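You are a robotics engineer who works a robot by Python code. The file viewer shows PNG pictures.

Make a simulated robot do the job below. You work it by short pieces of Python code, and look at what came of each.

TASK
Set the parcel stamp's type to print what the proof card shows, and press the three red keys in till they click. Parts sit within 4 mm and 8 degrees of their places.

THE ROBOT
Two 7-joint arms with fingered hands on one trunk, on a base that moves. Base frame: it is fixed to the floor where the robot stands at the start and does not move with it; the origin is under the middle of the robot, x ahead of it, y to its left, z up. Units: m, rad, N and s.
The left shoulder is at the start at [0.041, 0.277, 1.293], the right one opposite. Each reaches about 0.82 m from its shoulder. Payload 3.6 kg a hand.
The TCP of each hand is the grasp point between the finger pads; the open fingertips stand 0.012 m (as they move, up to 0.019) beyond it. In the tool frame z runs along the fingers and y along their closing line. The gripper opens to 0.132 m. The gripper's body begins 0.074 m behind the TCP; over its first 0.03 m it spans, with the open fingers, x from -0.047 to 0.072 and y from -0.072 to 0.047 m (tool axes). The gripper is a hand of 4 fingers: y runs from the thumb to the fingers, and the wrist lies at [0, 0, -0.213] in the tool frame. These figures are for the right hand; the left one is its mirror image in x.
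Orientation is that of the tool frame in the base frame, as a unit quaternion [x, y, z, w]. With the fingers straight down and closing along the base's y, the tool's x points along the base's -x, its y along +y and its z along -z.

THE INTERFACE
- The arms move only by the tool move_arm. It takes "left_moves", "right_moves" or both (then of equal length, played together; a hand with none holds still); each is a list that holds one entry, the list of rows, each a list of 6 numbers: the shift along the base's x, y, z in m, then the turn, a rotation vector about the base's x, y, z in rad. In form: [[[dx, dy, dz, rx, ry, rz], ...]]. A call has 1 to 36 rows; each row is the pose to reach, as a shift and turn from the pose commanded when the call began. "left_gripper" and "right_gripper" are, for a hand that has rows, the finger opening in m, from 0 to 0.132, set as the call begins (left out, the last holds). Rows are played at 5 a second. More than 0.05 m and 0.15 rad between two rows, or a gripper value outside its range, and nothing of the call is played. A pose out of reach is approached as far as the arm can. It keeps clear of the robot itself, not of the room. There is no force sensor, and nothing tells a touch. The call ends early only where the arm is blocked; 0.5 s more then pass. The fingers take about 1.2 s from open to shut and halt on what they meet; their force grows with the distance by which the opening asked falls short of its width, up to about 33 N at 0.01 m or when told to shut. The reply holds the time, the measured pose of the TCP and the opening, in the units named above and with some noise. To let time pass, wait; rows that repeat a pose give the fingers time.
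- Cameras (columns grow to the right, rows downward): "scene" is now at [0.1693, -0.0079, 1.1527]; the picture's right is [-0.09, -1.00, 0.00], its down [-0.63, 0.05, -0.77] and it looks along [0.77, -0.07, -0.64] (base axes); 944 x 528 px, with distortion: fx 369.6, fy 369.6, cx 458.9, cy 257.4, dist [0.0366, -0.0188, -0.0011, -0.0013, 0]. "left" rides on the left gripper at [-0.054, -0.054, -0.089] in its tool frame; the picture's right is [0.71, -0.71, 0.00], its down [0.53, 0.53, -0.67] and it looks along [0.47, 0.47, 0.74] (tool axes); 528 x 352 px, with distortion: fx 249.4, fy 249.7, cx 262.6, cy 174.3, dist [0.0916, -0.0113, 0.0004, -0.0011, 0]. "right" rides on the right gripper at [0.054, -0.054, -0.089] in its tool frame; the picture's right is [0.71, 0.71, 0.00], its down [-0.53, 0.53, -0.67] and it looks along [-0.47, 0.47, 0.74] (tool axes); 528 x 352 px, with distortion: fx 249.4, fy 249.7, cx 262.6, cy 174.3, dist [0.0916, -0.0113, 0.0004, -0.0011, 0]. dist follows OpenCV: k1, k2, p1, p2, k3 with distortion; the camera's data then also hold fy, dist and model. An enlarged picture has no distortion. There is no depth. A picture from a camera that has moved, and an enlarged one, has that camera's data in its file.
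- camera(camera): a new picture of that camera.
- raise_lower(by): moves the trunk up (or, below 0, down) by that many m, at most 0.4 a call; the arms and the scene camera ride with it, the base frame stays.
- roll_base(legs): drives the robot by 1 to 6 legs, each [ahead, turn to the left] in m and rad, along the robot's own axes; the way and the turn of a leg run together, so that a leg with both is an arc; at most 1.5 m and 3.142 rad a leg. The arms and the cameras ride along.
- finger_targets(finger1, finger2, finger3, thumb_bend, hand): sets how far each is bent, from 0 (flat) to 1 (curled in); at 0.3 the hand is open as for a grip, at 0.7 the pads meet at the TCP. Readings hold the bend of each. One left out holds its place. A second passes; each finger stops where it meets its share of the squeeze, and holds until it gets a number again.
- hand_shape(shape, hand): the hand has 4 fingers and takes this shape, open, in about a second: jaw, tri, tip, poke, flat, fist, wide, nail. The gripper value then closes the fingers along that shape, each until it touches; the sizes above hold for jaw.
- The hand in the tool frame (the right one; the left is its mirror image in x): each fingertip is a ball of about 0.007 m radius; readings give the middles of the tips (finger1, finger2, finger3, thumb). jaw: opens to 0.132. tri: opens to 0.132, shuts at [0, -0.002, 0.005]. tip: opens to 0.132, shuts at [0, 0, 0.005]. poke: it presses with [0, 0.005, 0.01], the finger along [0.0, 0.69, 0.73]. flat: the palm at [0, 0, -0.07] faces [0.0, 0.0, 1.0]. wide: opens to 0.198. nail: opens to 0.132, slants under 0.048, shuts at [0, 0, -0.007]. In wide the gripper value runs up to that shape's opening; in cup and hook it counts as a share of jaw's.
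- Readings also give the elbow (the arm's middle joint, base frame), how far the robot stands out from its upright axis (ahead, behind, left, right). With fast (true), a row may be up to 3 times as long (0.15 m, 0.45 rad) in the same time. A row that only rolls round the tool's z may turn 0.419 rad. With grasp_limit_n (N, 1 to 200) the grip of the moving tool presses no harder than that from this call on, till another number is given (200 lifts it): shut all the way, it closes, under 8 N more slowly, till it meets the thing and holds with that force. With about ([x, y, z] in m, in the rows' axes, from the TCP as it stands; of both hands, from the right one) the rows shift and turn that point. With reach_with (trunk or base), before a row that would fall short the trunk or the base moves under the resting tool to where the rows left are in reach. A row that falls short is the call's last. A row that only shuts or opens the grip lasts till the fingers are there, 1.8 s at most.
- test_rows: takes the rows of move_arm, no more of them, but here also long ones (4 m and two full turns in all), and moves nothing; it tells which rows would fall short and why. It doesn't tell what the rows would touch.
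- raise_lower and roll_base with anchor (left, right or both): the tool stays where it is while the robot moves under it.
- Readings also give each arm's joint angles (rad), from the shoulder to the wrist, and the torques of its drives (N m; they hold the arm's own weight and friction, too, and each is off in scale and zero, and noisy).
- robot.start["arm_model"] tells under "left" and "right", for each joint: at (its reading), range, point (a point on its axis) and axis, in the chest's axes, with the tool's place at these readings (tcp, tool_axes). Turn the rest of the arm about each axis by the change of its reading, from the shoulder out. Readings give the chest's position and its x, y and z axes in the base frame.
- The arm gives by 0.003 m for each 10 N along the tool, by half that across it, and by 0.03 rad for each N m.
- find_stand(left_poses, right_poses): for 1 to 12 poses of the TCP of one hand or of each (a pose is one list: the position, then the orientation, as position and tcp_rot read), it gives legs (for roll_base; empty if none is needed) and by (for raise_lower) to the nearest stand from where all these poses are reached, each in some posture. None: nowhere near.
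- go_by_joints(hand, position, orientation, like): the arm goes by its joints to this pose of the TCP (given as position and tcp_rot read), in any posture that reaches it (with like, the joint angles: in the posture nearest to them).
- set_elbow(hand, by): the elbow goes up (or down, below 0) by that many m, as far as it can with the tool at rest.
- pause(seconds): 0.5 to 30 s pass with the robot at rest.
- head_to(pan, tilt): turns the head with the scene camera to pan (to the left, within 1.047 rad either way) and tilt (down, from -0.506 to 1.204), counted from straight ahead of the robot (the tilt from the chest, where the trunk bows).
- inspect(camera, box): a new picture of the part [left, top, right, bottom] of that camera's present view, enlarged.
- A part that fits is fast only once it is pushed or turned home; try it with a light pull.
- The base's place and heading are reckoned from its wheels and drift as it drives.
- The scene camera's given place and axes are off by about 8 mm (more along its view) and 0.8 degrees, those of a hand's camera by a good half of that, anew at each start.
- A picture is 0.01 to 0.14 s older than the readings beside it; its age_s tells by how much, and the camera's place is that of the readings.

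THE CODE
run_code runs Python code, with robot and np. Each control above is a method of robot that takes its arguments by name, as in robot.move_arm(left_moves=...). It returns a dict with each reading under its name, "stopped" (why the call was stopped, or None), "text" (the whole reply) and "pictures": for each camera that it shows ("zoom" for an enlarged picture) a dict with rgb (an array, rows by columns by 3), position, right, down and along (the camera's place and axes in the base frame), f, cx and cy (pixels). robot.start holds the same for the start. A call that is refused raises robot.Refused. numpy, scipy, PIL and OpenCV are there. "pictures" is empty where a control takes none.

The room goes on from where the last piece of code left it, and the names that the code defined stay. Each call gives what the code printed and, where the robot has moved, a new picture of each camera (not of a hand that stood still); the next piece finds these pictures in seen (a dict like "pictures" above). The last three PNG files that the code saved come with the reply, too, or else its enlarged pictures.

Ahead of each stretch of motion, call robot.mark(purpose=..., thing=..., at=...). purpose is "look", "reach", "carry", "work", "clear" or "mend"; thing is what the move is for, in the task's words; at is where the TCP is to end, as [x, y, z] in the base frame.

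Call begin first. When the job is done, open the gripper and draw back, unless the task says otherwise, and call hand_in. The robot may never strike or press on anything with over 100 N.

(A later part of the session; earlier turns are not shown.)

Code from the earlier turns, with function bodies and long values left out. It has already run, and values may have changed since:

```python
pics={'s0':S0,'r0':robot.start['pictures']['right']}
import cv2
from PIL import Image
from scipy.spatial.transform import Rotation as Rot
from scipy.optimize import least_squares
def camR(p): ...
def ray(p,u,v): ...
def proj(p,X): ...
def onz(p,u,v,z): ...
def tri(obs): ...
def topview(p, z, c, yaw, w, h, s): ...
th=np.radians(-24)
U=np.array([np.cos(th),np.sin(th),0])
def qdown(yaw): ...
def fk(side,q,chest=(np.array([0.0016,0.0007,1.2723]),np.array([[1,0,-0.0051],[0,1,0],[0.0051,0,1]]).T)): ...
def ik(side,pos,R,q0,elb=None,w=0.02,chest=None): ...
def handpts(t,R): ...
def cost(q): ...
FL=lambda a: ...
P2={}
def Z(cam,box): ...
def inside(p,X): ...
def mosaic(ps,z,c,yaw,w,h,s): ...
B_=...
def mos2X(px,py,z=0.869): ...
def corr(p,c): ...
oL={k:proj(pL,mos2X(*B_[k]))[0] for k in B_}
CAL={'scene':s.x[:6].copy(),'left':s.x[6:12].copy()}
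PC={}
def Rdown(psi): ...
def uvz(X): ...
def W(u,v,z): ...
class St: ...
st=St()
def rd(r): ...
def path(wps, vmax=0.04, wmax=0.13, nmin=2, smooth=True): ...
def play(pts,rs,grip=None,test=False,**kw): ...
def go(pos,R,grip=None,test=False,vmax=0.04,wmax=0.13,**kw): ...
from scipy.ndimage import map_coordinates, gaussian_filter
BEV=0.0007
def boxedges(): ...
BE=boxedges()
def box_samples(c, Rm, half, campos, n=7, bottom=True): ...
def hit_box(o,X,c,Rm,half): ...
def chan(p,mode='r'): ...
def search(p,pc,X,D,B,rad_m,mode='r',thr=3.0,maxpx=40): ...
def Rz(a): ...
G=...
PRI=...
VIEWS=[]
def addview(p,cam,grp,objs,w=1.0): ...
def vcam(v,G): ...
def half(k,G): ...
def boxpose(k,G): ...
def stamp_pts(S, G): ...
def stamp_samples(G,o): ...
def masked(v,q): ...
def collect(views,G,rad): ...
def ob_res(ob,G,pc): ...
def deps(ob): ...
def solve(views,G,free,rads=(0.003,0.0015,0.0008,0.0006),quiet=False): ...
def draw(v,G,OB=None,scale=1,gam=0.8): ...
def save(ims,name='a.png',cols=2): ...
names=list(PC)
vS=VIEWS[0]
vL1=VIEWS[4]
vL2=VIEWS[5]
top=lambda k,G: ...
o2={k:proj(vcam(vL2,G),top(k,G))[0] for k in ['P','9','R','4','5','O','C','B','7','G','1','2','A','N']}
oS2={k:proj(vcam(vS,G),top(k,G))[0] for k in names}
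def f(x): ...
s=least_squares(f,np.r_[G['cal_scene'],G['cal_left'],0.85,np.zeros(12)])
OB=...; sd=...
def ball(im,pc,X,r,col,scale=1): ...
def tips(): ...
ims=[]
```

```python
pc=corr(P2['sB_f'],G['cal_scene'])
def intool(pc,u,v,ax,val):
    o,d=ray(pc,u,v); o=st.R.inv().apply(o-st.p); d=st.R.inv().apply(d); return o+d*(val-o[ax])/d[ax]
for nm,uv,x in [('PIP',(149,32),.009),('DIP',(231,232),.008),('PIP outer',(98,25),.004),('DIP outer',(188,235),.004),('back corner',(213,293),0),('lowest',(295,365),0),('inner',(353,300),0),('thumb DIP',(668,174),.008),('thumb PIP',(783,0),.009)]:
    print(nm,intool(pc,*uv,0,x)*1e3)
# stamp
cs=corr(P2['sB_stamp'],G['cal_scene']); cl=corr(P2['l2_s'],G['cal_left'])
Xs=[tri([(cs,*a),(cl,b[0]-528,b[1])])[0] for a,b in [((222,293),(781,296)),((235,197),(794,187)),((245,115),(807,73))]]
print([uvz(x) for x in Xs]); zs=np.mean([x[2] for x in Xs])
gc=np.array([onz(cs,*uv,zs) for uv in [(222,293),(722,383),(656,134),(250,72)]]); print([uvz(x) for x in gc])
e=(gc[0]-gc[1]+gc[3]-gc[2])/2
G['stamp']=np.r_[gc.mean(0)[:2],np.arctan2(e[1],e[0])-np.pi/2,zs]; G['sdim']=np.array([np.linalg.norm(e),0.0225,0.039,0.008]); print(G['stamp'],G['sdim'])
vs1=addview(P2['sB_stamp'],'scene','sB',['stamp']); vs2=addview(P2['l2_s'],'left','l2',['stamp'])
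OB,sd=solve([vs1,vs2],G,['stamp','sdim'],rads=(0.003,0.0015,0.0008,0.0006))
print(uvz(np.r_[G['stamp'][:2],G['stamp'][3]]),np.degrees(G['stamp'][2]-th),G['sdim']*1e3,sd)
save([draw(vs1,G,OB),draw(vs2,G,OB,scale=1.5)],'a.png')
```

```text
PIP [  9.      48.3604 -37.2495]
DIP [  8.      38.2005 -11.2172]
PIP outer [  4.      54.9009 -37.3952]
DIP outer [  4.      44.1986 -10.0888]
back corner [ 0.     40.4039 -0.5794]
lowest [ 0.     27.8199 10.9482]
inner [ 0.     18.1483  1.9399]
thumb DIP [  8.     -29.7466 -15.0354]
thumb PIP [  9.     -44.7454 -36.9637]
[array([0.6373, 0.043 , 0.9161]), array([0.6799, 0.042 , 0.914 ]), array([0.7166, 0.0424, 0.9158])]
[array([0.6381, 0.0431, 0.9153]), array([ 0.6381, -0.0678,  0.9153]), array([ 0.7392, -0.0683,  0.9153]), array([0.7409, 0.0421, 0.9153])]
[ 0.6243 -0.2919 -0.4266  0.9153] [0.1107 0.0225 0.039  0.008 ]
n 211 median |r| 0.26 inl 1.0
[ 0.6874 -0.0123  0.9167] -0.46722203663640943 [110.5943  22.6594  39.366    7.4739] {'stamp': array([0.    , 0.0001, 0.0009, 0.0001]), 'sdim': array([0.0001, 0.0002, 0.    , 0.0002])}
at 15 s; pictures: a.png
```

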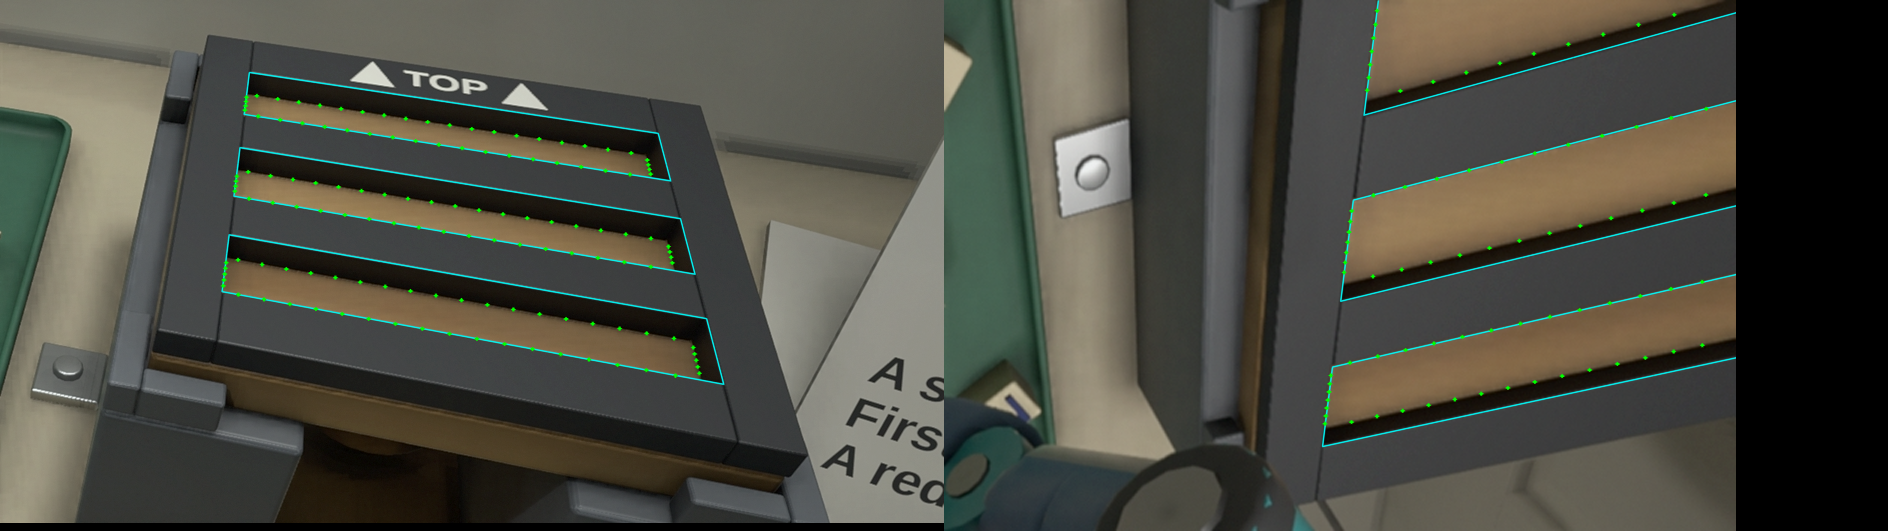

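```python
ca=corr(P2['sA'],G['cal_scene']); cb=corr(P2['sB'],G['cal_scene'])
zt=0.828
BL=onz(ca,370,336,zt);BR=onz(ca,563,279,zt); print('BL',uvz(BL),'BR',uvz(BR))
print('BL from B',uvz(onz(cb,749,307,zt)))
X,res=tri([(ca,314,124),(cb,868,37)]); print('TL',uvz(X),res)
e=(BR-BL)/np.linalg.norm(BR-BL); o,d=ray(cb,868,37); TL=o+d*((BL-o)@e)/(d@e); print('TL perp',uvz(TL))
o,d=ray(ca,531,99); TR=o+d*((BR-o)@e)/(d@e); print('TR perp',uvz(TR))
print('back edge of shelf',uvz(onz(cb,333,136,zt)),uvz(onz(cb,560,176,zt)))
print('front edge',uvz(onz(cb,182,268,zt)),uvz(onz(cb,700,390,zt)))
print('cradle foot',uvz(onz(cb,532,314,zt)),uvz(onz(cb,583,324,zt)),uvz(onz(cb,707,353,zt)))
cs=vcam(vs1,G)
print('frame corners',[uvz(onz(cs,*uv,G['stamp'][3])) for uv in [(157,330),(207,36),(701,105),(806,455)]])
for zz in (0.90,0.905,0.91): print('lug',zz,uvz(onz(cs,108,384,zz)),uvz(onz(cs,172,51,zz)))
for k in names: print(k,uvz(top(k,G))[:2],round(np.degrees(G['p_'+k][2]-th),1),end=' | ')
```

```text
BL [ 0.6857 -0.1288  0.828 ] BR [ 0.6161 -0.3857  0.828 ]
BL from B [ 0.6788 -0.1375  0.828 ]
TL [ 0.8292 -0.1644  1.0284] [np.float64(0.3), np.float64(0.3)]
TL perp [ 0.8425 -0.1713  1.0257]
TR perp [ 0.7359 -0.4182  1.0357]
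back edge of shelf [0.8806 0.4407 0.828 ] [0.8639 0.0641 0.828 ]
front edge [0.5656 0.445  0.828 ] [ 0.5729 -0.0791  0.828 ]
cradle foot [0.6105 0.0656 0.828 ] [0.6126 0.017  0.828 ] [ 0.6119 -0.0902  0.828 ]
frame corners [array([0.6189, 0.057 , 0.9167]), array([0.7557, 0.056 , 0.9167]), array([ 0.7558, -0.0819,  0.9167]), array([ 0.6179, -0.0801,  0.9167])]
lug 0.9 [0.6148 0.0654 0.9   ] [0.7725 0.0651 0.9   ]
lug 0.905 [0.6097 0.0656 0.905 ] [0.764  0.0652 0.905 ]
lug 0.91 [0.6047 0.0657 0.91  ] [0.7554 0.0653 0.91  ]
T [0.7846 0.39  ] 154.8 | S [0.77   0.3328] 109.8 | A [0.7819 0.2945] 73.7 | 2 [0.7697 0.2501] 4.1 | F [0.7282 0.3821] -1.6 | N [0.7275 0.2993] -3.4 | D1 [0.6731 0.4032] -90.2 | G [0.6722 0.3438] -34.1 | 1 [0.6804 0.2531] -143.0 | 5 [0.6776 0.217 ] 3.4 | 4 [0.6967 0.1794] -92.5 | O [0.6406 0.1889] 95.0 | C [0.612  0.1978] 87.1 | 7 [0.6285 0.3233] -19.5 | B [0.6146 0.2768] 179.0 | D2 [0.6006 0.3798] -71.5 | E2 [0.6242 0.1147] -61.7 | E1 [0.7787 0.2053] 170.3 | P [0.7277 0.1212] 136.9 | 9 [0.677  0.1343] 1.3 | R [0.7265 0.1753] -5.1 | g1 [0.7712 0.1388] 62.5 | g2 [0.5998 0.235 ] -5.3 | K1 [0.7278 0.3298] -36.9 | K2 [0.7397 0.2563] 81.4 | K3 [0.7315 0.2251] 3.1 |
at 15 s; pictures: none, as the robot has not moved
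```

```python
# register the pre-drive scene view s1 through the stamp corners (odometry drift)
c1=corr(pics['s1_stamp'],G['cal_scene'])
fr=[onz(cs,*uv,G['stamp'][3]) for uv in [(157,330),(207,36),(701,105),(806,455)]]
o1=[onz(c1,*uv,G['stamp'][3]) for uv in [(233,237),(238,51),(625,39),(706,218)]]
print([np.round(uvz(a-b)*1e3,1) for a,b in zip(fr,o1)])
sh=np.mean(np.array(fr)-np.array(o1),0)
c1=corr(pics['s1'],G['cal_scene']); c1['position']=c1['position']+sh
for a,b in [((745,0),(494,0)),((718,80),(490,95))]:
    o,d=ray(c1,*a); o2_,d2=ray(ca,*b)
    t=np.linalg.solve(np.c_[d[:2],-d2[:2]],(o2_-o)[:2]); print(uvz(o+d*t[0]))
im=(255*(P2['l1']['rgb']/255.)**0.6).astype(np.uint8)
z=Z('scene',[500,130,760,230]); Image.fromarray((255*(z['rgb']/255.)**0.7).astype(np.uint8)).save('b.png'); P2['sB_w']=z
Image.fromarray(im).resize((1056,704)).save('a.png')
```

```text
[array([4.6, 5.2, 0. ]), array([2.6, 5.6, 0. ]), array([4.8, 5.9, 0. ]), array([4.5, 5.6, 0. ])]
[ 0.8574 -0.4572  1.1333]
[ 0.8793 -0.4764  1.0156]
at 15 s; pictures: b.png, a.png
```

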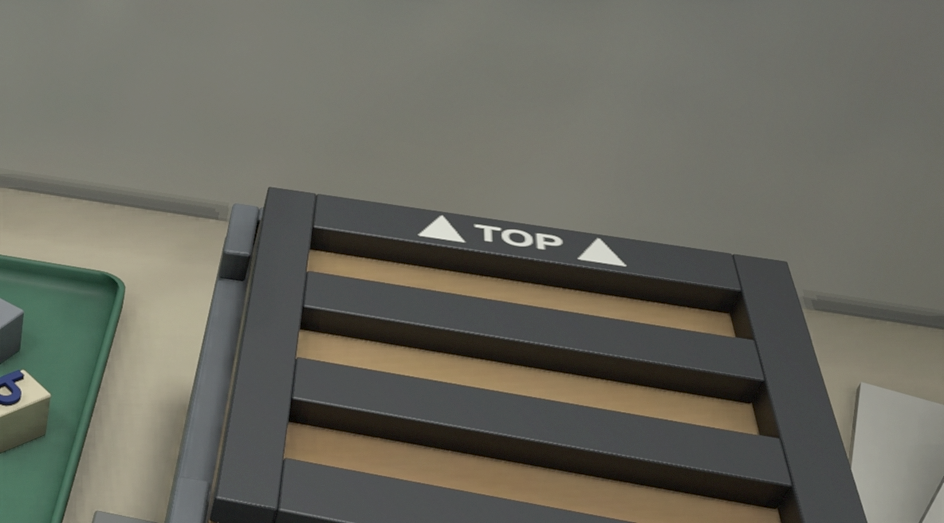

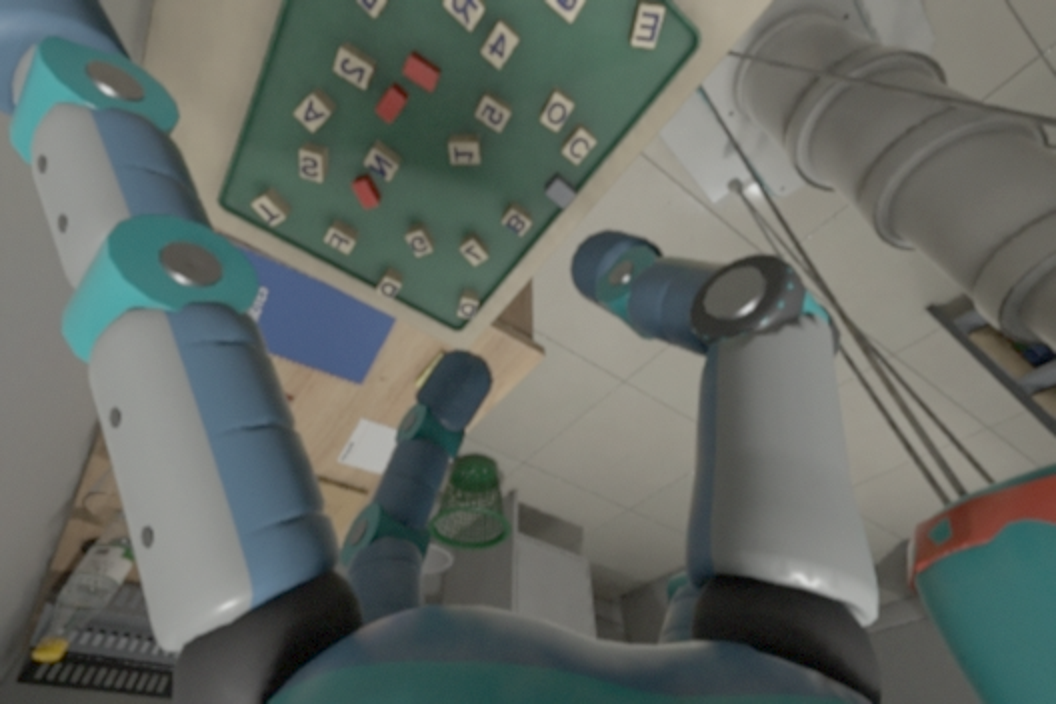

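```python
robot.mark(purpose='reach',thing='type piece P (fold the spare fingers away)',at=FL(st.p))
r=robot.finger_targets(finger1=1.0,hand='left'); rd(r)
print(r['text'])
z=Z('scene',[380,0,580,110])
```

```text
t: 16.1
left_position: [0.7187, -0.1465, 1.0237]
left_tcp_rot: [-0.04, 0.999, 0.002, -0.001]
left_finger_gap: 0.0338
left_shape: fingers
left_bend: [0.46, 0.6, 0.08, 0.6]
left_fingertips: [[-0.0418, -0.0002, 0.0144], [-0.0003, 0.0232, 0.0052], [0.0933, 0.0006, -0.0067], [0.0, -0.0238, 0.0051]]
left_joint angles: [1.279, 0.859, -1.234, 1.677, -1.656, 1.508, 0.157]
left_joint torques: [12.08, 5.13, 6.25, -0.32, -0.02, -0.01, 0.02]
left_elbow: [0.7121, 0.1417, 1.2593]
right_position: [0.1681, -0.3957, 0.748]
right_tcp_rot: [0.862, 0.365, 0.35, 0.037]
right_finger_gap: 0.1318
right_shape: jaw
right_bend: [0.3, 0.3, 0.3, 0.3]
right_fingertips: [[0.0723, 0.0, 0.0046], [-0.0002, 0.0718, 0.0052], [-0.0721, -0.0006, 0.0049], [-0.0003, -0.0726, 0.0059]]
right_joint angles: [-0.749, 0.262, 0.106, 1.892, -1.99, 1.0, 2.705]
right_joint torques: [-3.67, 3.05, 1.15, 5.93, 0.34, -0.04, -0.01]
right_elbow: [-0.1316, -0.2381, 1.0393]
trunk travel left (down, up): [-0.55, 0.126]
robot x, y, heading: [0.2117, -0.0506, -0.58]
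stands out: [0.581, 0.256, 0.499, 0.482]
chest position: [0.2148, -0.0517, 1.2739]
chest axes: [[0.8346, -0.5509, -0.0046], [0.5509, 0.8346, 0.0], [0.0038, -0.0025, 1.0]]
head pan, tilt: [0.45, 0.78]
at 16 s; pictures: scene, 056_zoom.png
```

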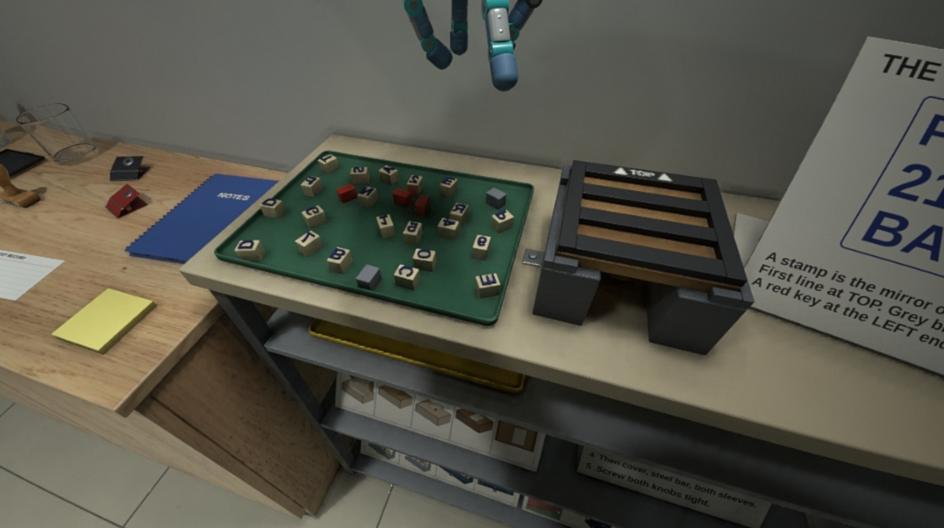

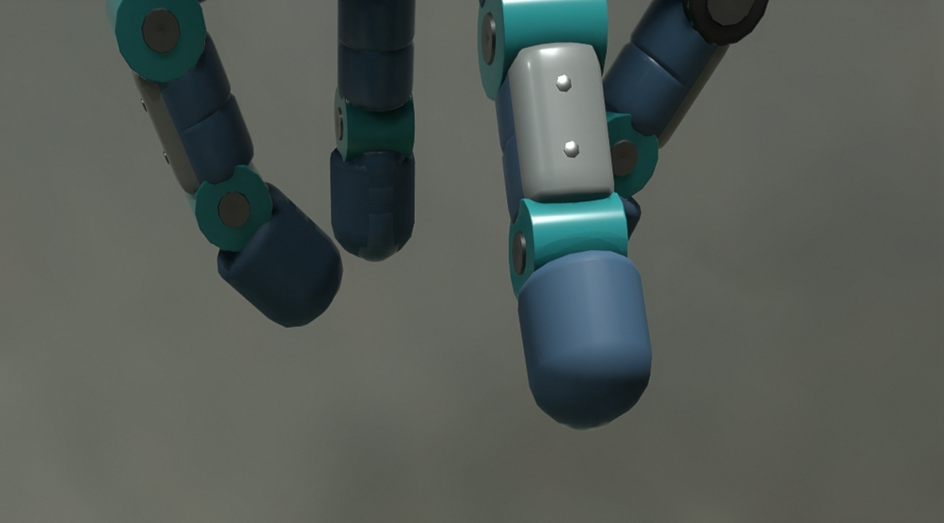

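```python
r=robot.pause(seconds=1.5); rd(r)
print(r['t'],r['left_bend'],r['left_fingertips'],r['left_position'],r['left_tcp_rot'])
z=Z('scene',[380,0,580,110])
```

```text
17.6 [0.86, 0.6, 0.08, 0.6] [[0.0162, -0.0003, -0.0145], [-0.0003, 0.0232, 0.0052], [0.0933, 0.0006, -0.0067], [0.0, -0.0238, 0.0051]] [0.7186, -0.1465, 1.0237] [-0.04, 0.999, 0.002, -0.001]
at 18 s; pictures: scene, left, 059_zoom.png
```

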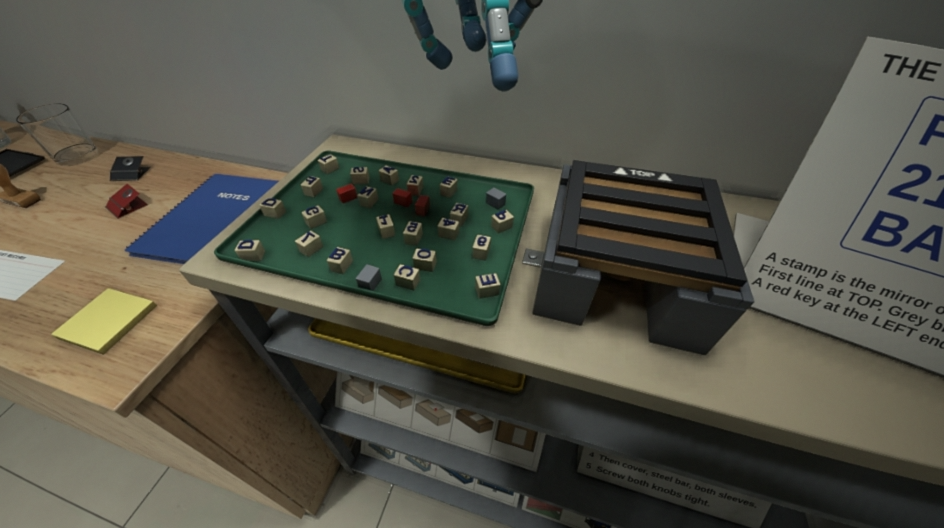

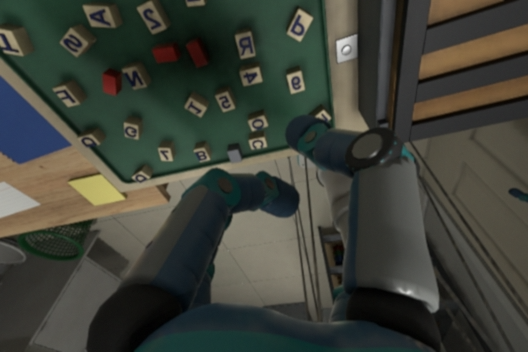

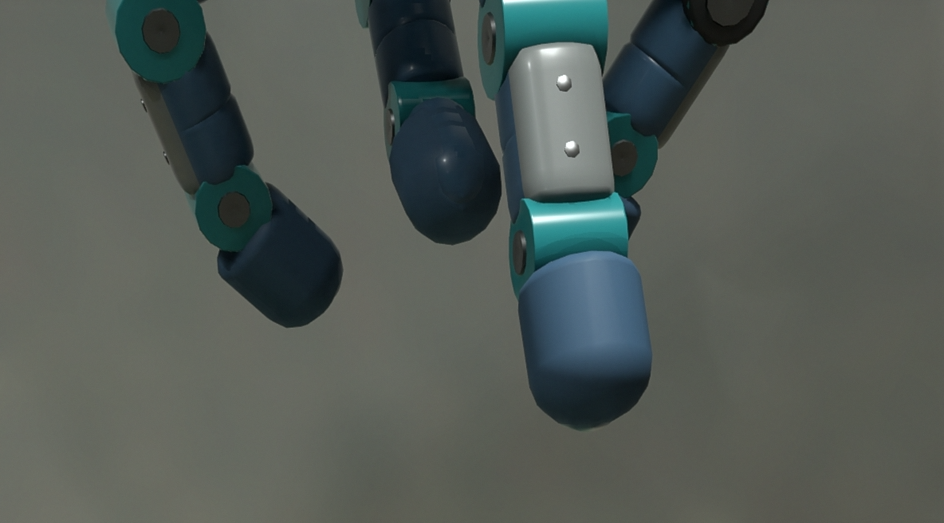

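```python
robot.mark(purpose='reach',thing='type piece P',at=FL(top('P',G)))
r=robot.finger_targets(finger1=0.0,hand='left'); rd(r); print(r['t'],r['left_bend'],r['left_fingertips'])
psiP=G['p_P'][2]-np.pi/2
print(np.degrees(psiP))
r=go(top('P',G)+W(0,0.012,0.115),Rdown(psiP),grasp_limit_n=10)
print(r['t'],r['left_bend'],r['left_fingertips'],r['left_shape'])
r=robot.finger_targets(finger3=1.0,hand='left'); rd(r); print(r['t'],r['left_bend'],r['left_fingertips'])
r=robot.pause(seconds=2.2); rd(r); print(r['t'],r['left_bend'],r['left_fingertips'],uvz(st.p))
z=Z('scene',[380,20,600,160])
```

```text
18.9 [0.48, 0.6, 0.07, 0.6] [[-0.0415, 0.0007, 0.012], [-0.0003, 0.0232, 0.0052], [0.094, -0.0008, -0.0065], [0.0, -0.0238, 0.0051]]
22.909130822696593
t 20.0 uvz [0.7232 0.129  0.9627] err mm [-4.5 -4.2  0.4] rot mrad [ 0.  0. -1.] gap 0.0595 
20.0 [0.31, 0.6, 0.07, 0.6] [[-0.0696, 0.0006, 0.0064], [-0.0003, 0.0232, 0.0052], [0.094, -0.0008, -0.0065], [0.0, -0.0238, 0.0051]] fingers
21.3 [0.13, 0.6, 0.29, 0.6] [[-0.089, 0.0001, -0.0026], [-0.0003, 0.0232, 0.0052], [0.0746, 0.0005, 0.0054], [0.0, -0.0238, 0.0051]]
23.5 [0.09, 0.6, 0.56, 0.6] [[-0.0937, 0.0006, -0.0054], [-0.0003, 0.0232, 0.0052], [0.0264, -0.0002, 0.0115], [0.0, -0.0238, 0.0051]] [0.7231 0.1291 0.9632]
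at 23 s; pictures: scene, left, 065_zoom.png
```

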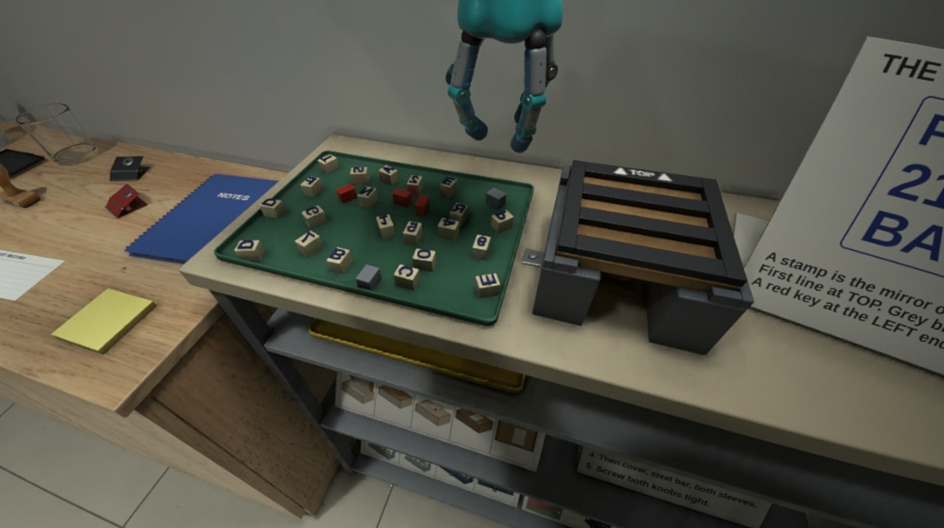

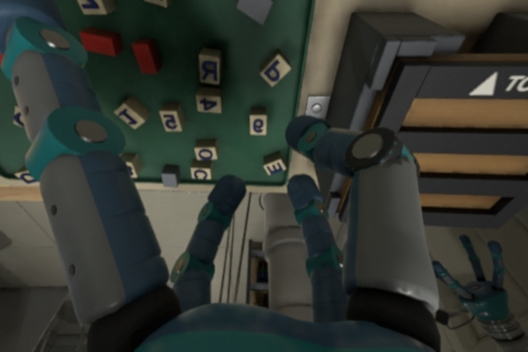

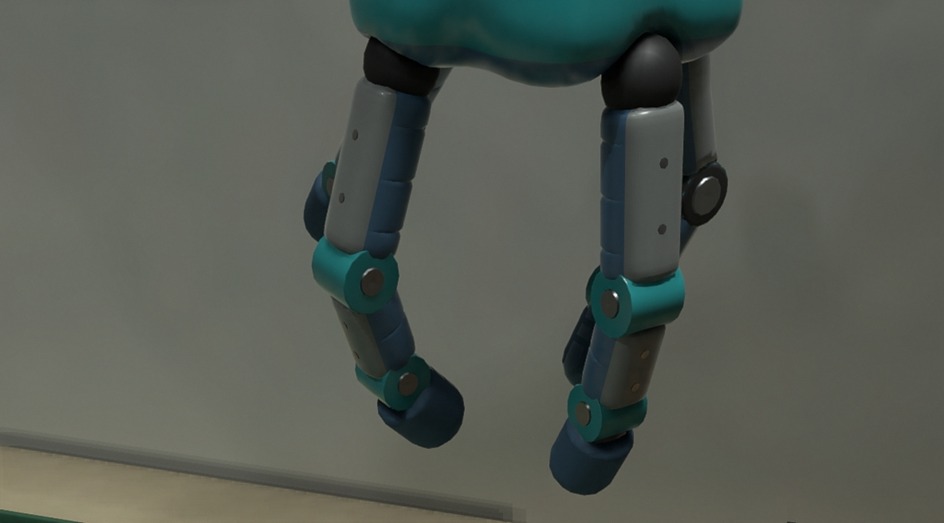

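```python
for i in range(2):
    r=robot.pause(seconds=2.5); rd(r); print(r['t'],r['left_bend'],r['left_fingertips'],uvz(st.p))
    if r['left_bend'][2]>0.97: break
P2['l3_a']=Z('left',[180,10,330,110]);P2['l3_b']=Z('left',[100,20,250,140]);P2['l3_c']=Z('left',[150,90,300,190]);P2['l3_s']=Z('left',[378,90,528,210])
P2['sB_f3']=Z('scene',[400,50,580,170])
save([P2['l3_a']['rgb'],P2['l3_s']['rgb']],'a.png'); save([P2['sB_f3']['rgb']],'b.png')
```

```text
26.0 [0.0, 0.6, 0.84, 0.6] [[-0.1011, 0.0004, -0.015], [-0.0003, 0.0232, 0.0052], [-0.0149, 0.0002, -0.0123], [0.0, -0.0238, 0.0051]] [0.7231 0.1291 0.9632]
28.5 [0.0, 0.6, 0.93, 0.6] [[-0.1011, 0.0004, -0.015], [-0.0003, 0.0232, 0.0052], [-0.0179, -0.0004, -0.0257], [0.0, -0.0238, 0.0051]] [0.7231 0.1291 0.9632]
at 28 s; pictures: scene, left, a.png, b.png
```

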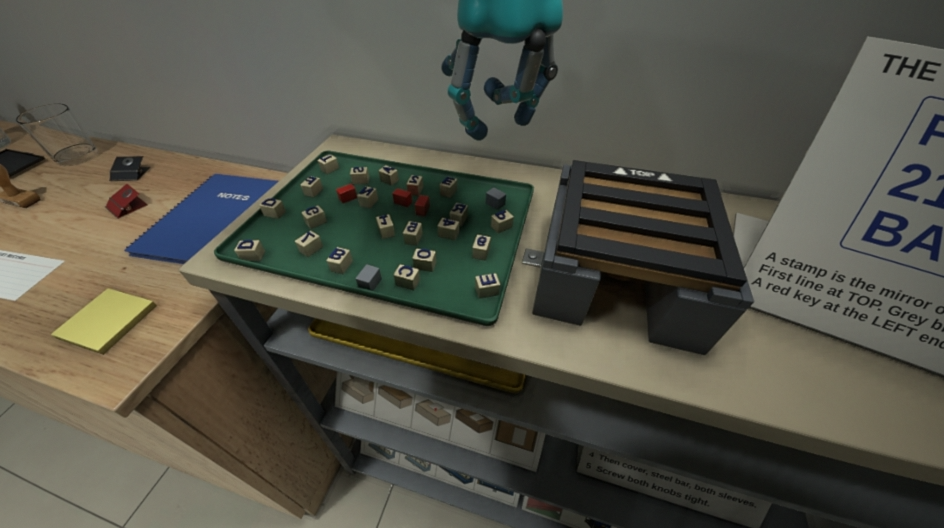

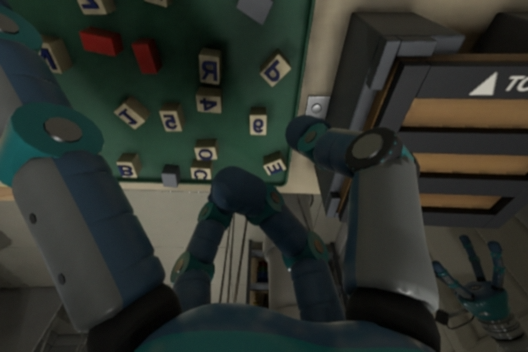

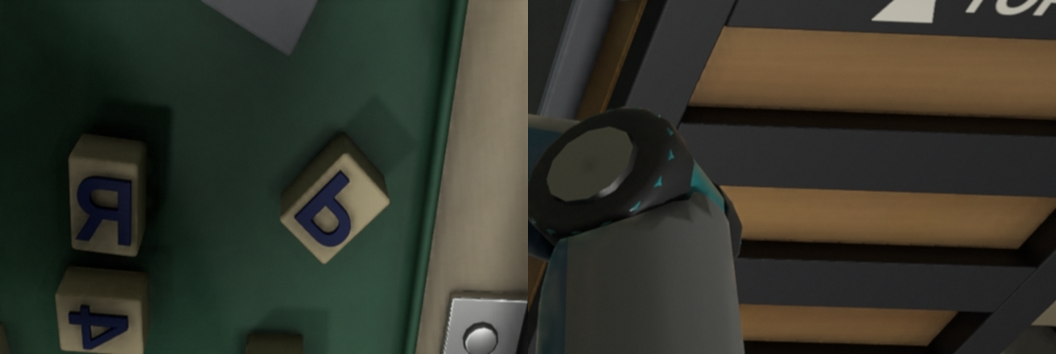

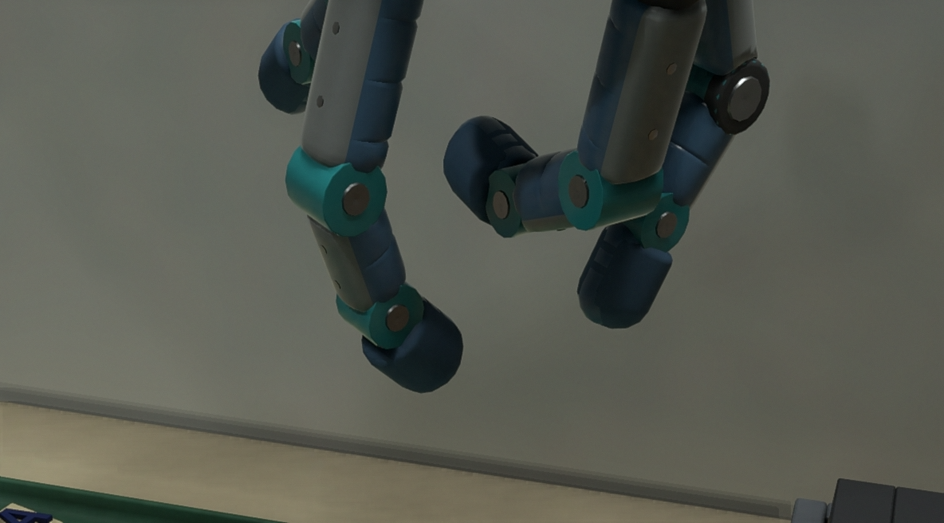

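```python
FULL=dict(P2['l2']); 
POLY=[[(0,0),(18,12),(48,70),(78,98),(106,122),(108,160),(153,240),(183,300),(183,352),(0,352)],
      [(283,130),(298,111),(325,112),(336,124),(385,123),(418,146),(428,200),(443,310),(443,352),(340,352),(348,182),(298,158)],
      [(203,200),(218,166),(250,165),(287,183),(333,240),(348,352),(168,352),(168,265)]]
def handmask(p,poly=None,tipr=0.0092):
    m=np.zeros(p['rgb'].shape[:2],np.uint8)
    f=dict(FULL); f.update({k:p[k] for k in ('position','right','down','along')})
    for pl in (POLY if poly is None else poly):
        X=np.array([np.array(p['position'])+ray(f,*uv)[1] for uv in pl]); cv2.fillPoly(m,[np.round(proj(p,X)).astype(np.int32)],1)
    return m>0
for i in 'abc': addview(P2['l3_'+i],'left','l3',names)['mask']=handmask(P2['l3_'+i])
v=addview(P2['l3_s'],'left','l3',['stamp']); v['mask']=handmask(P2['l3_s'])
for v in VIEWS:
    if v['grp'] in('l1','l2'): v['mask']=handmask(v['p'],[POLY[1],[(0,15),(50,20),(75,50),(90,100),(128,135),(130,160),(183,300),(183,352),(0,352)],[(200,215),(222,172),(248,178),(248,200),(215,290),(168,290)]])
ALL=lambda:['cal_scene','cal_left','ztop','dim','stamp','sdim']+['p_'+k for k in names]+[k for k in G if k[:2]=='v_' and k!='v_sB']
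def report(sd):
    for k in ['cal_scene','cal_left','ztop','dim','sdim']+[k for k in sd if k[:2]=='v_']: print(k,np.round(G[k]*1e3,2),np.round(sd[k]*1e3,1))
    print('stamp',uvz(np.r_[G['stamp'][:2],G['stamp'][3]]),np.degrees(G['stamp'][2]-th))
OB,sd=solve(VIEWS,G,ALL(),rads=(0.0015,0.001,0.0007,0.0006)); report(sd); print(uvz(top('P',G)))
save([draw(v,G,OB) for v in VIEWS[-4:]],'a.png')
```

```text
n 4970 median |r| 0.44 inl 0.93
cal_scene [ 11.4    8.21  -3.77 -12.63   3.73  18.38] [0.3 3.7 3.7 2.1 3.3 3.3]
cal_left [ 1.48  0.05  5.4  -0.16 -0.36 -8.65] [0.8 3.6 3.9 0.7 3.  3.4]
ztop [846.43] [4.5]
dim [21.86 15.84 16.61 12.67] [0.1 0.  0.  0.1]
sdim [111.26  22.77  39.66   7.48] [0.3 0.1 0.1 0.1]
v_l1 [ 0.06  1.2  -0.1  -0.15  0.17 -0.12] [0.8 0.7 0.7 0.3 0.3 0.3]
v_l2 [ 0.52 -0.04 -0.89  0.49 -0.31  0.26] [0.7 0.7 0.6 0.2 0.2 0.2]
v_l3 [-0.55 -1.16  1.1  -0.34  0.14 -0.16] [0.7 0.7 0.6 0.3 0.3 0.3]
stamp [ 0.6885 -0.0146  0.9162] -0.44052460896747775
[0.729  0.1198 0.8464]
at 28 s; pictures: a.png
```

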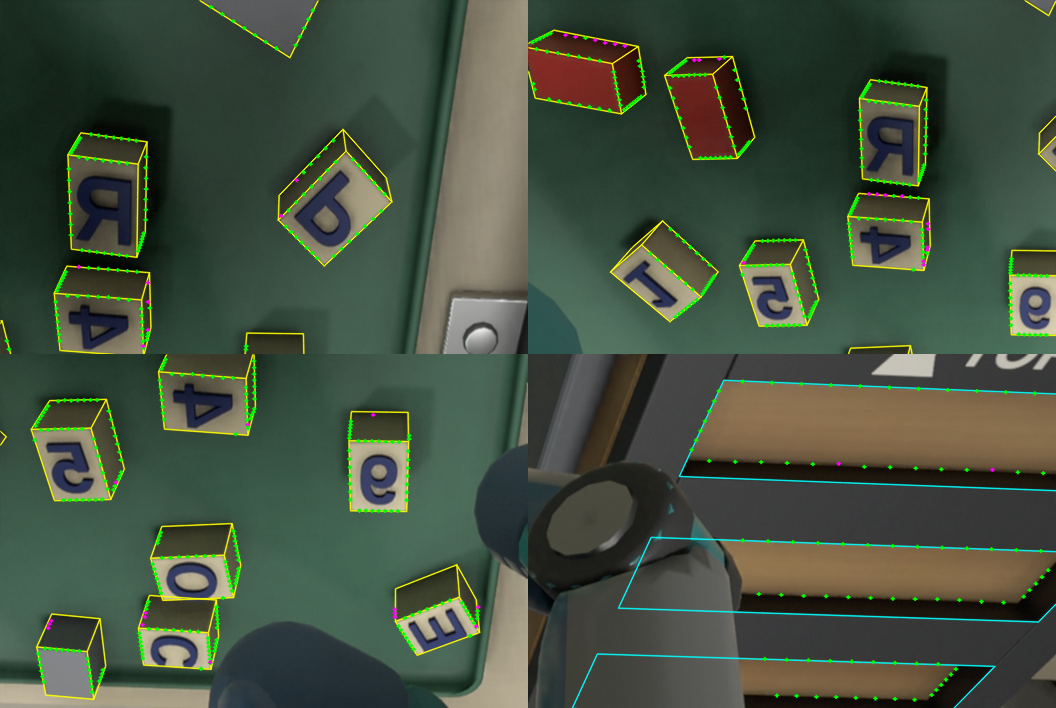

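```python
st.cp=st.cp+W(-0.0035,-0.003,0.001)
r=go(top('P',G)+[0,0,0.022],Rdown(G['p_P'][2]-np.pi/2),vmax=0.025)
print(r['left_bend'],r['left_fingertips'])
def zbox(cam,X,w,h=None):
    full=dict(FULL) if cam=='left' else dict(P2['sB'])
    p=robot.camera(camera=cam)['pictures'][cam]
    q=proj(corr(p,G['cal_'+cam]),X)[0]; H_,W_=p['rgb'].shape[:2]; h=h or w*H_/W_
    x=np.clip(q[0]-w/2,0,W_-w); y=np.clip(q[1]-h/2,0,H_-h)
    return Z(cam,[x,y,x+w,y+h])
def withballs(v,G,OB,scale=1):
    im=draw(v,G,OB,scale=scale,gam=0.65); pc=vcam(v,G)
    for X in tips()[[1,3]]: ball(im,pc,X,0.007,(255,0,0),scale)
    return im
a=addview(zbox('left',top('P',G)+[0,0,0.004],170),'left','l4',names); a['mask']=handmask(a['p'])
b=dict(p=zbox('scene',top('P',G)+[0,0,0.012],110),cam='scene',grp='sB',objs=['P'],w=1)
OB,sd=solve(VIEWS,G,ALL(),rads=(0.0015,0.0007,0.0006)); report(sd); print(uvz(top('P',G)))
save([withballs(a,G,OB,1.5),withballs(b,G,None)],'a.png')
```

```text
t 29.8 uvz [0.731  0.1192 0.8695] err mm [ 2.  -0.6  1.1] rot mrad [ 0.  0. -6.] gap 0.0913 
[0.0, 0.6, 0.97, 0.6] [[-0.1011, 0.0004, -0.015], [-0.0003, 0.0232, 0.0052], [-0.0179, 0.0001, -0.0337], [0.0, -0.0238, 0.0051]]
n 4987 median |r| 0.44 inl 0.93
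cal_scene [ 11.4    7.9   -4.05 -12.64   3.52  18.38] [0.3 3.7 3.7 2.1 3.2 3.2]
cal_left [ 1.48  0.37  5.11 -0.16 -0.39 -8.86] [0.8 3.5 3.9 0.6 3.  3.4]
ztop [846.6] [4.5]
dim [21.86 15.84 16.61 12.67] [0.1 0.  0.  0.1]
sdim [111.26  22.77  39.66   7.48] [0.3 0.1 0.1 0.1]
v_l1 [ 0.07  1.2  -0.09 -0.17  0.18 -0.11] [0.8 0.7 0.7 0.3 0.3 0.3]
v_l2 [ 0.53 -0.14 -0.95  0.55 -0.31  0.25] [0.7 0.7 0.6 0.2 0.2 0.2]
v_l3 [-0.51 -1.29  1.05 -0.23  0.17 -0.15] [0.7 0.7 0.6 0.2 0.2 0.2]
v_l4 [-0.05  0.24  0.09 -0.16 -0.04  0.  ] [1.  0.9 1.  0.2 0.3 0.3]
stamp [ 0.6885 -0.0147  0.9164] -0.46332853443828254
[0.7292 0.1197 0.8466]
at 30 s; pictures: scene, left, a.png
```

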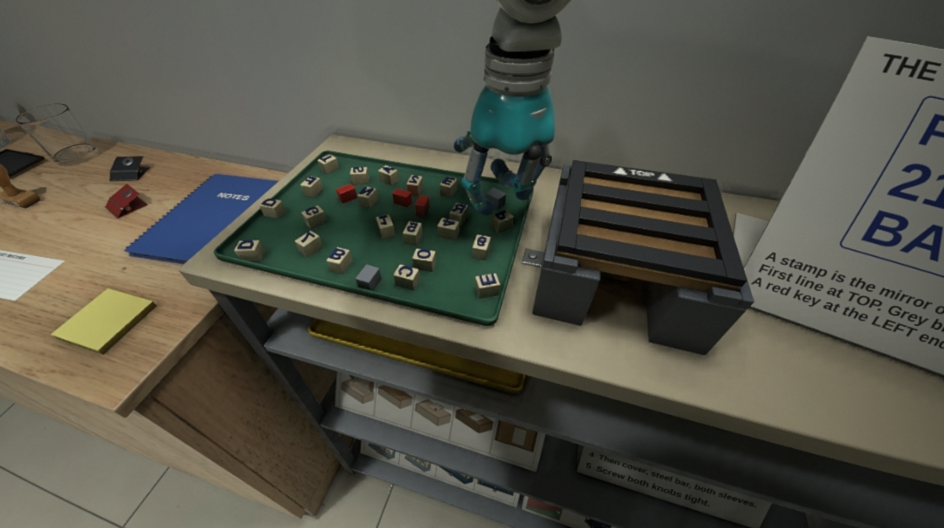

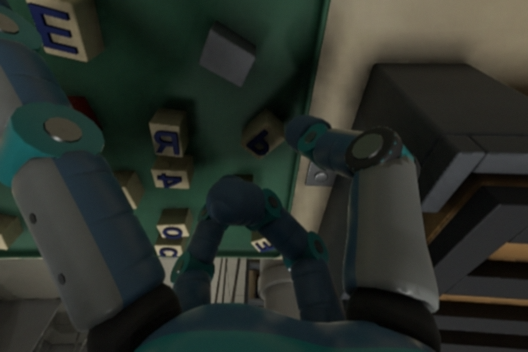

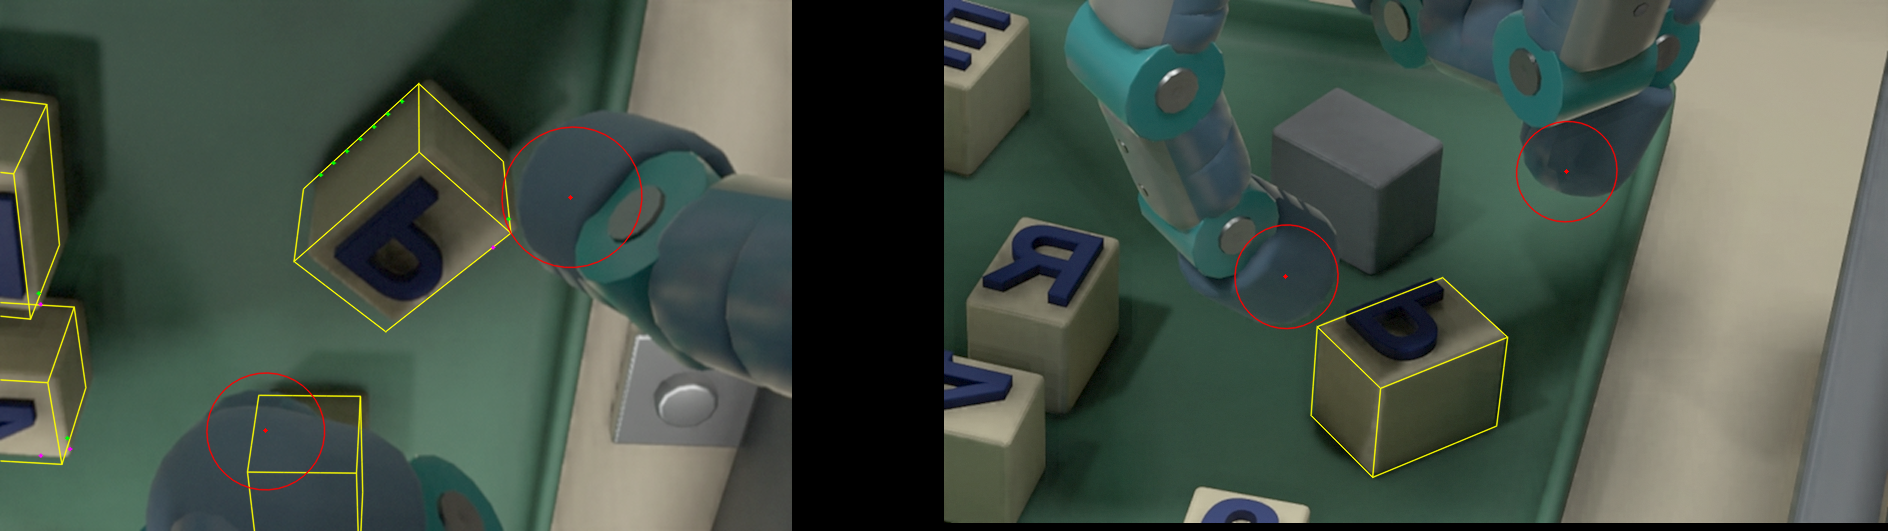

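```python
def chan(p,mode='r'):
    key='_cl'+mode
    if key not in p:
        a=p['rgb'].astype(float); s_=0.8 if a.shape[1]>600 else 1.0
        x={'r':a[...,0],'w':a[...,0]-0.6*a[...,2],'g':a.mean(2)}[mode]
        p[key]=gaussian_filter(x,s_)
    return p[key]
def search(p,pc,X,D,B,rad_m,mode='r',thr=3.0,maxpx=40):
    q=proj(pc,X); t=proj(pc,X+D*1e-4)-q; t/=np.linalg.norm(t,axis=1)[:,None]+1e-12
    n=np.c_[-t[:,1],t[:,0]]; b=proj(pc,X+B*1e-4)-q; n*=np.sign((n*b).sum(1))[:,None]
    sc=pc['f']/((X-pc['position'])@np.array(pc['along']))
    rad=np.clip(np.median(sc)*rad_m,2.0,maxpx); k=np.arange(-rad-1,rad+1.01,0.5)
    im=chan(p,mode); prof=0; hw=int(np.clip(np.median(sc)*0.0007,2,6))
    for tt in range(-hw,hw+1):
        Q=q[:,None,:]+n[:,None,:]*k[None,:,None]+t[:,None,:]*tt
        prof=prof+map_coordinates(im,[Q[...,1],Q[...,0]],order=1,mode='nearest')/(2*hw+1)
    g=(prof[:,2:]-prof[:,:-2]); kk=k[1:-1]
    i=np.argmax(g*np.exp(-0.5*(kk/(rad*0.8))**2),1); i=np.clip(i,1,len(kk)-2); r_=np.arange(len(i))
    for _ in range(3): i=np.clip(i+(g[r_,i+1]>g[r_,i]).astype(int)-(g[r_,i-1]>g[r_,i]).astype(int),1,len(kk)-2)
    a,b_,c=g[r_,i-1],g[r_,i],g[r_,i+1]; den=a-2*b_+c
    off=kk[i]+0.5*np.clip(0.5*(a-c)/np.where(np.abs(den)<1e-9,-1e-9,den),-1,1)
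    h,w=im.shape
    ok=(b_>0.55+0.018*np.abs(prof[r_,i+1]))&(b_>=a)&(b_>=c)&(q[:,0]>4)&(q[:,0]<w-5)&(q[:,1]>4)&(q[:,1]<h-5)
    return q+n*off[:,None],n,ok,sc
VP=np.array([.0025]*3+[.0007]*3)
for k in PRI:
    if k[:3]=='v_l': PRI[k]=(np.zeros(6),VP)
def addview(p,cam,grp,objs,w=1.0,keep=True):
    if 'v_'+grp not in G:
        G['v_'+grp]=np.zeros(6); PRI['v_'+grp]=(np.zeros(6),VP if cam=='left' else np.array([.0004]*3+[.0003]*3))
    v=dict(p=p,cam=cam,grp=grp,objs=list(objs),w=w)
    if cam=='left': v['mask']=handmask(p)
    if keep: VIEWS.append(v)
    return v
a2=addview(Z('left',[130,10,340,150]),'left','l4',names); a3=addview(Z('left',[115,110,265,260]),'left','l4',names)
OB,sd=solve([a,a2,a3],G,['v_l4'],rads=(0.003,0.002,0.001))
OB,sd=solve(VIEWS,G,ALL(),rads=(0.001,0.0007,0.0006)); report(sd); print(uvz(top('P',G)))
save([withballs(a,G,OB),draw(a2,G,OB,gam=0.6),draw(a3,G,OB,gam=0.6)],'a.png',cols=3)
```

```text
n 402 median |r| 0.79 inl 0.78
n 5591 median |r| 0.49 inl 0.89
cal_scene [ 11.21   7.34  -4.59 -12.25   3.66  18.48] [0.3 3.9 3.9 2.3 3.4 3.4]
cal_left [ 1.24  0.43  4.78 -0.2  -0.74 -9.28] [1.4 3.8 4.1 1.  3.  3.5]
ztop [846.12] [4.6]
dim [21.88 15.87 16.63 12.67] [0.1 0.1 0.1 0.1]
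sdim [111.39  22.72  39.71   7.44] [0.4 0.2 0.1 0.1]
v_l1 [-0.77  1.69 -0.35 -0.28  0.41 -0.29] [1.5 1.4 1.3 0.7 0.6 0.6]
v_l2 [ 0.6   0.67 -1.16  1.06 -0.68  0.19] [1.3 1.4 1.3 0.4 0.4 0.4]
v_l3 [-1.27 -1.51  0.75  0.28  0.04 -0.06] [1.4 1.4 1.3 0.5 0.4 0.4]
v_l4 [ 1.59 -0.79  1.38 -1.06  0.21  0.07] [1.6 1.6 1.5 0.5 0.5 0.5]
stamp [ 0.689  -0.0154  0.916 ] -0.5127648027491754
[0.7299 0.1192 0.8461]
at 30 s; pictures: a.png
```

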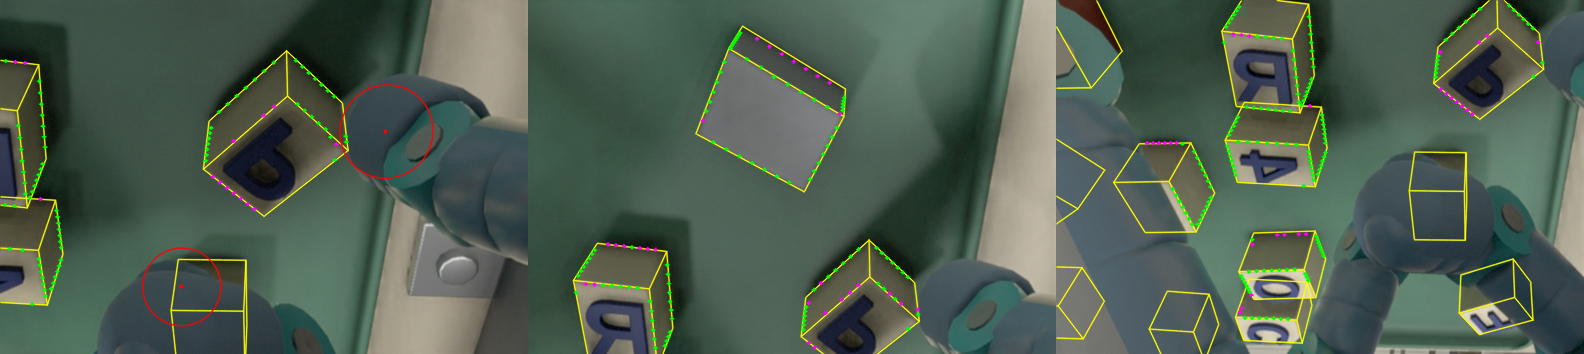

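```python
r=go(st.cp+W(-0.001,-0.001,0.8451-st.p[2]),st.cR,vmax=0.012)
b=dict(p=zbox('scene',top('P',G)+[0,0,0.005],110),cam='scene',grp='sB',objs=['P'],w=1); im0=withballs(b,G,None)
r=robot.finger_targets(finger2=0.72,thumb_bend=0.72,hand='left'); rd(r); print(r['t'],r['left_bend'],r['left_fingertips'],r['left_finger_gap'],uvz(st.p))
b=dict(p=zbox('scene',top('P',G)+[0,0,0.005],110),cam='scene',grp='sB',objs=['P'],w=1)
save([im0,withballs(b,G,None)],'a.png')
```

```text
t 30.8 uvz [0.7286 0.1186 0.8448] err mm [ 0.6 -0.2  0.8] rot mrad [ 1. -2. -6.] gap 0.0913 
32.1 [0.0, 0.6, 1.0, 0.7] [[-0.1011, 0.0004, -0.015], [-0.0002, 0.0215, 0.0079], [-0.0173, 0.0008, -0.0394], [-0.0001, -0.0114, 0.0055]] 0.0889 [0.7292 0.1183 0.8449]
at 32 s; pictures: scene, left, a.png
```

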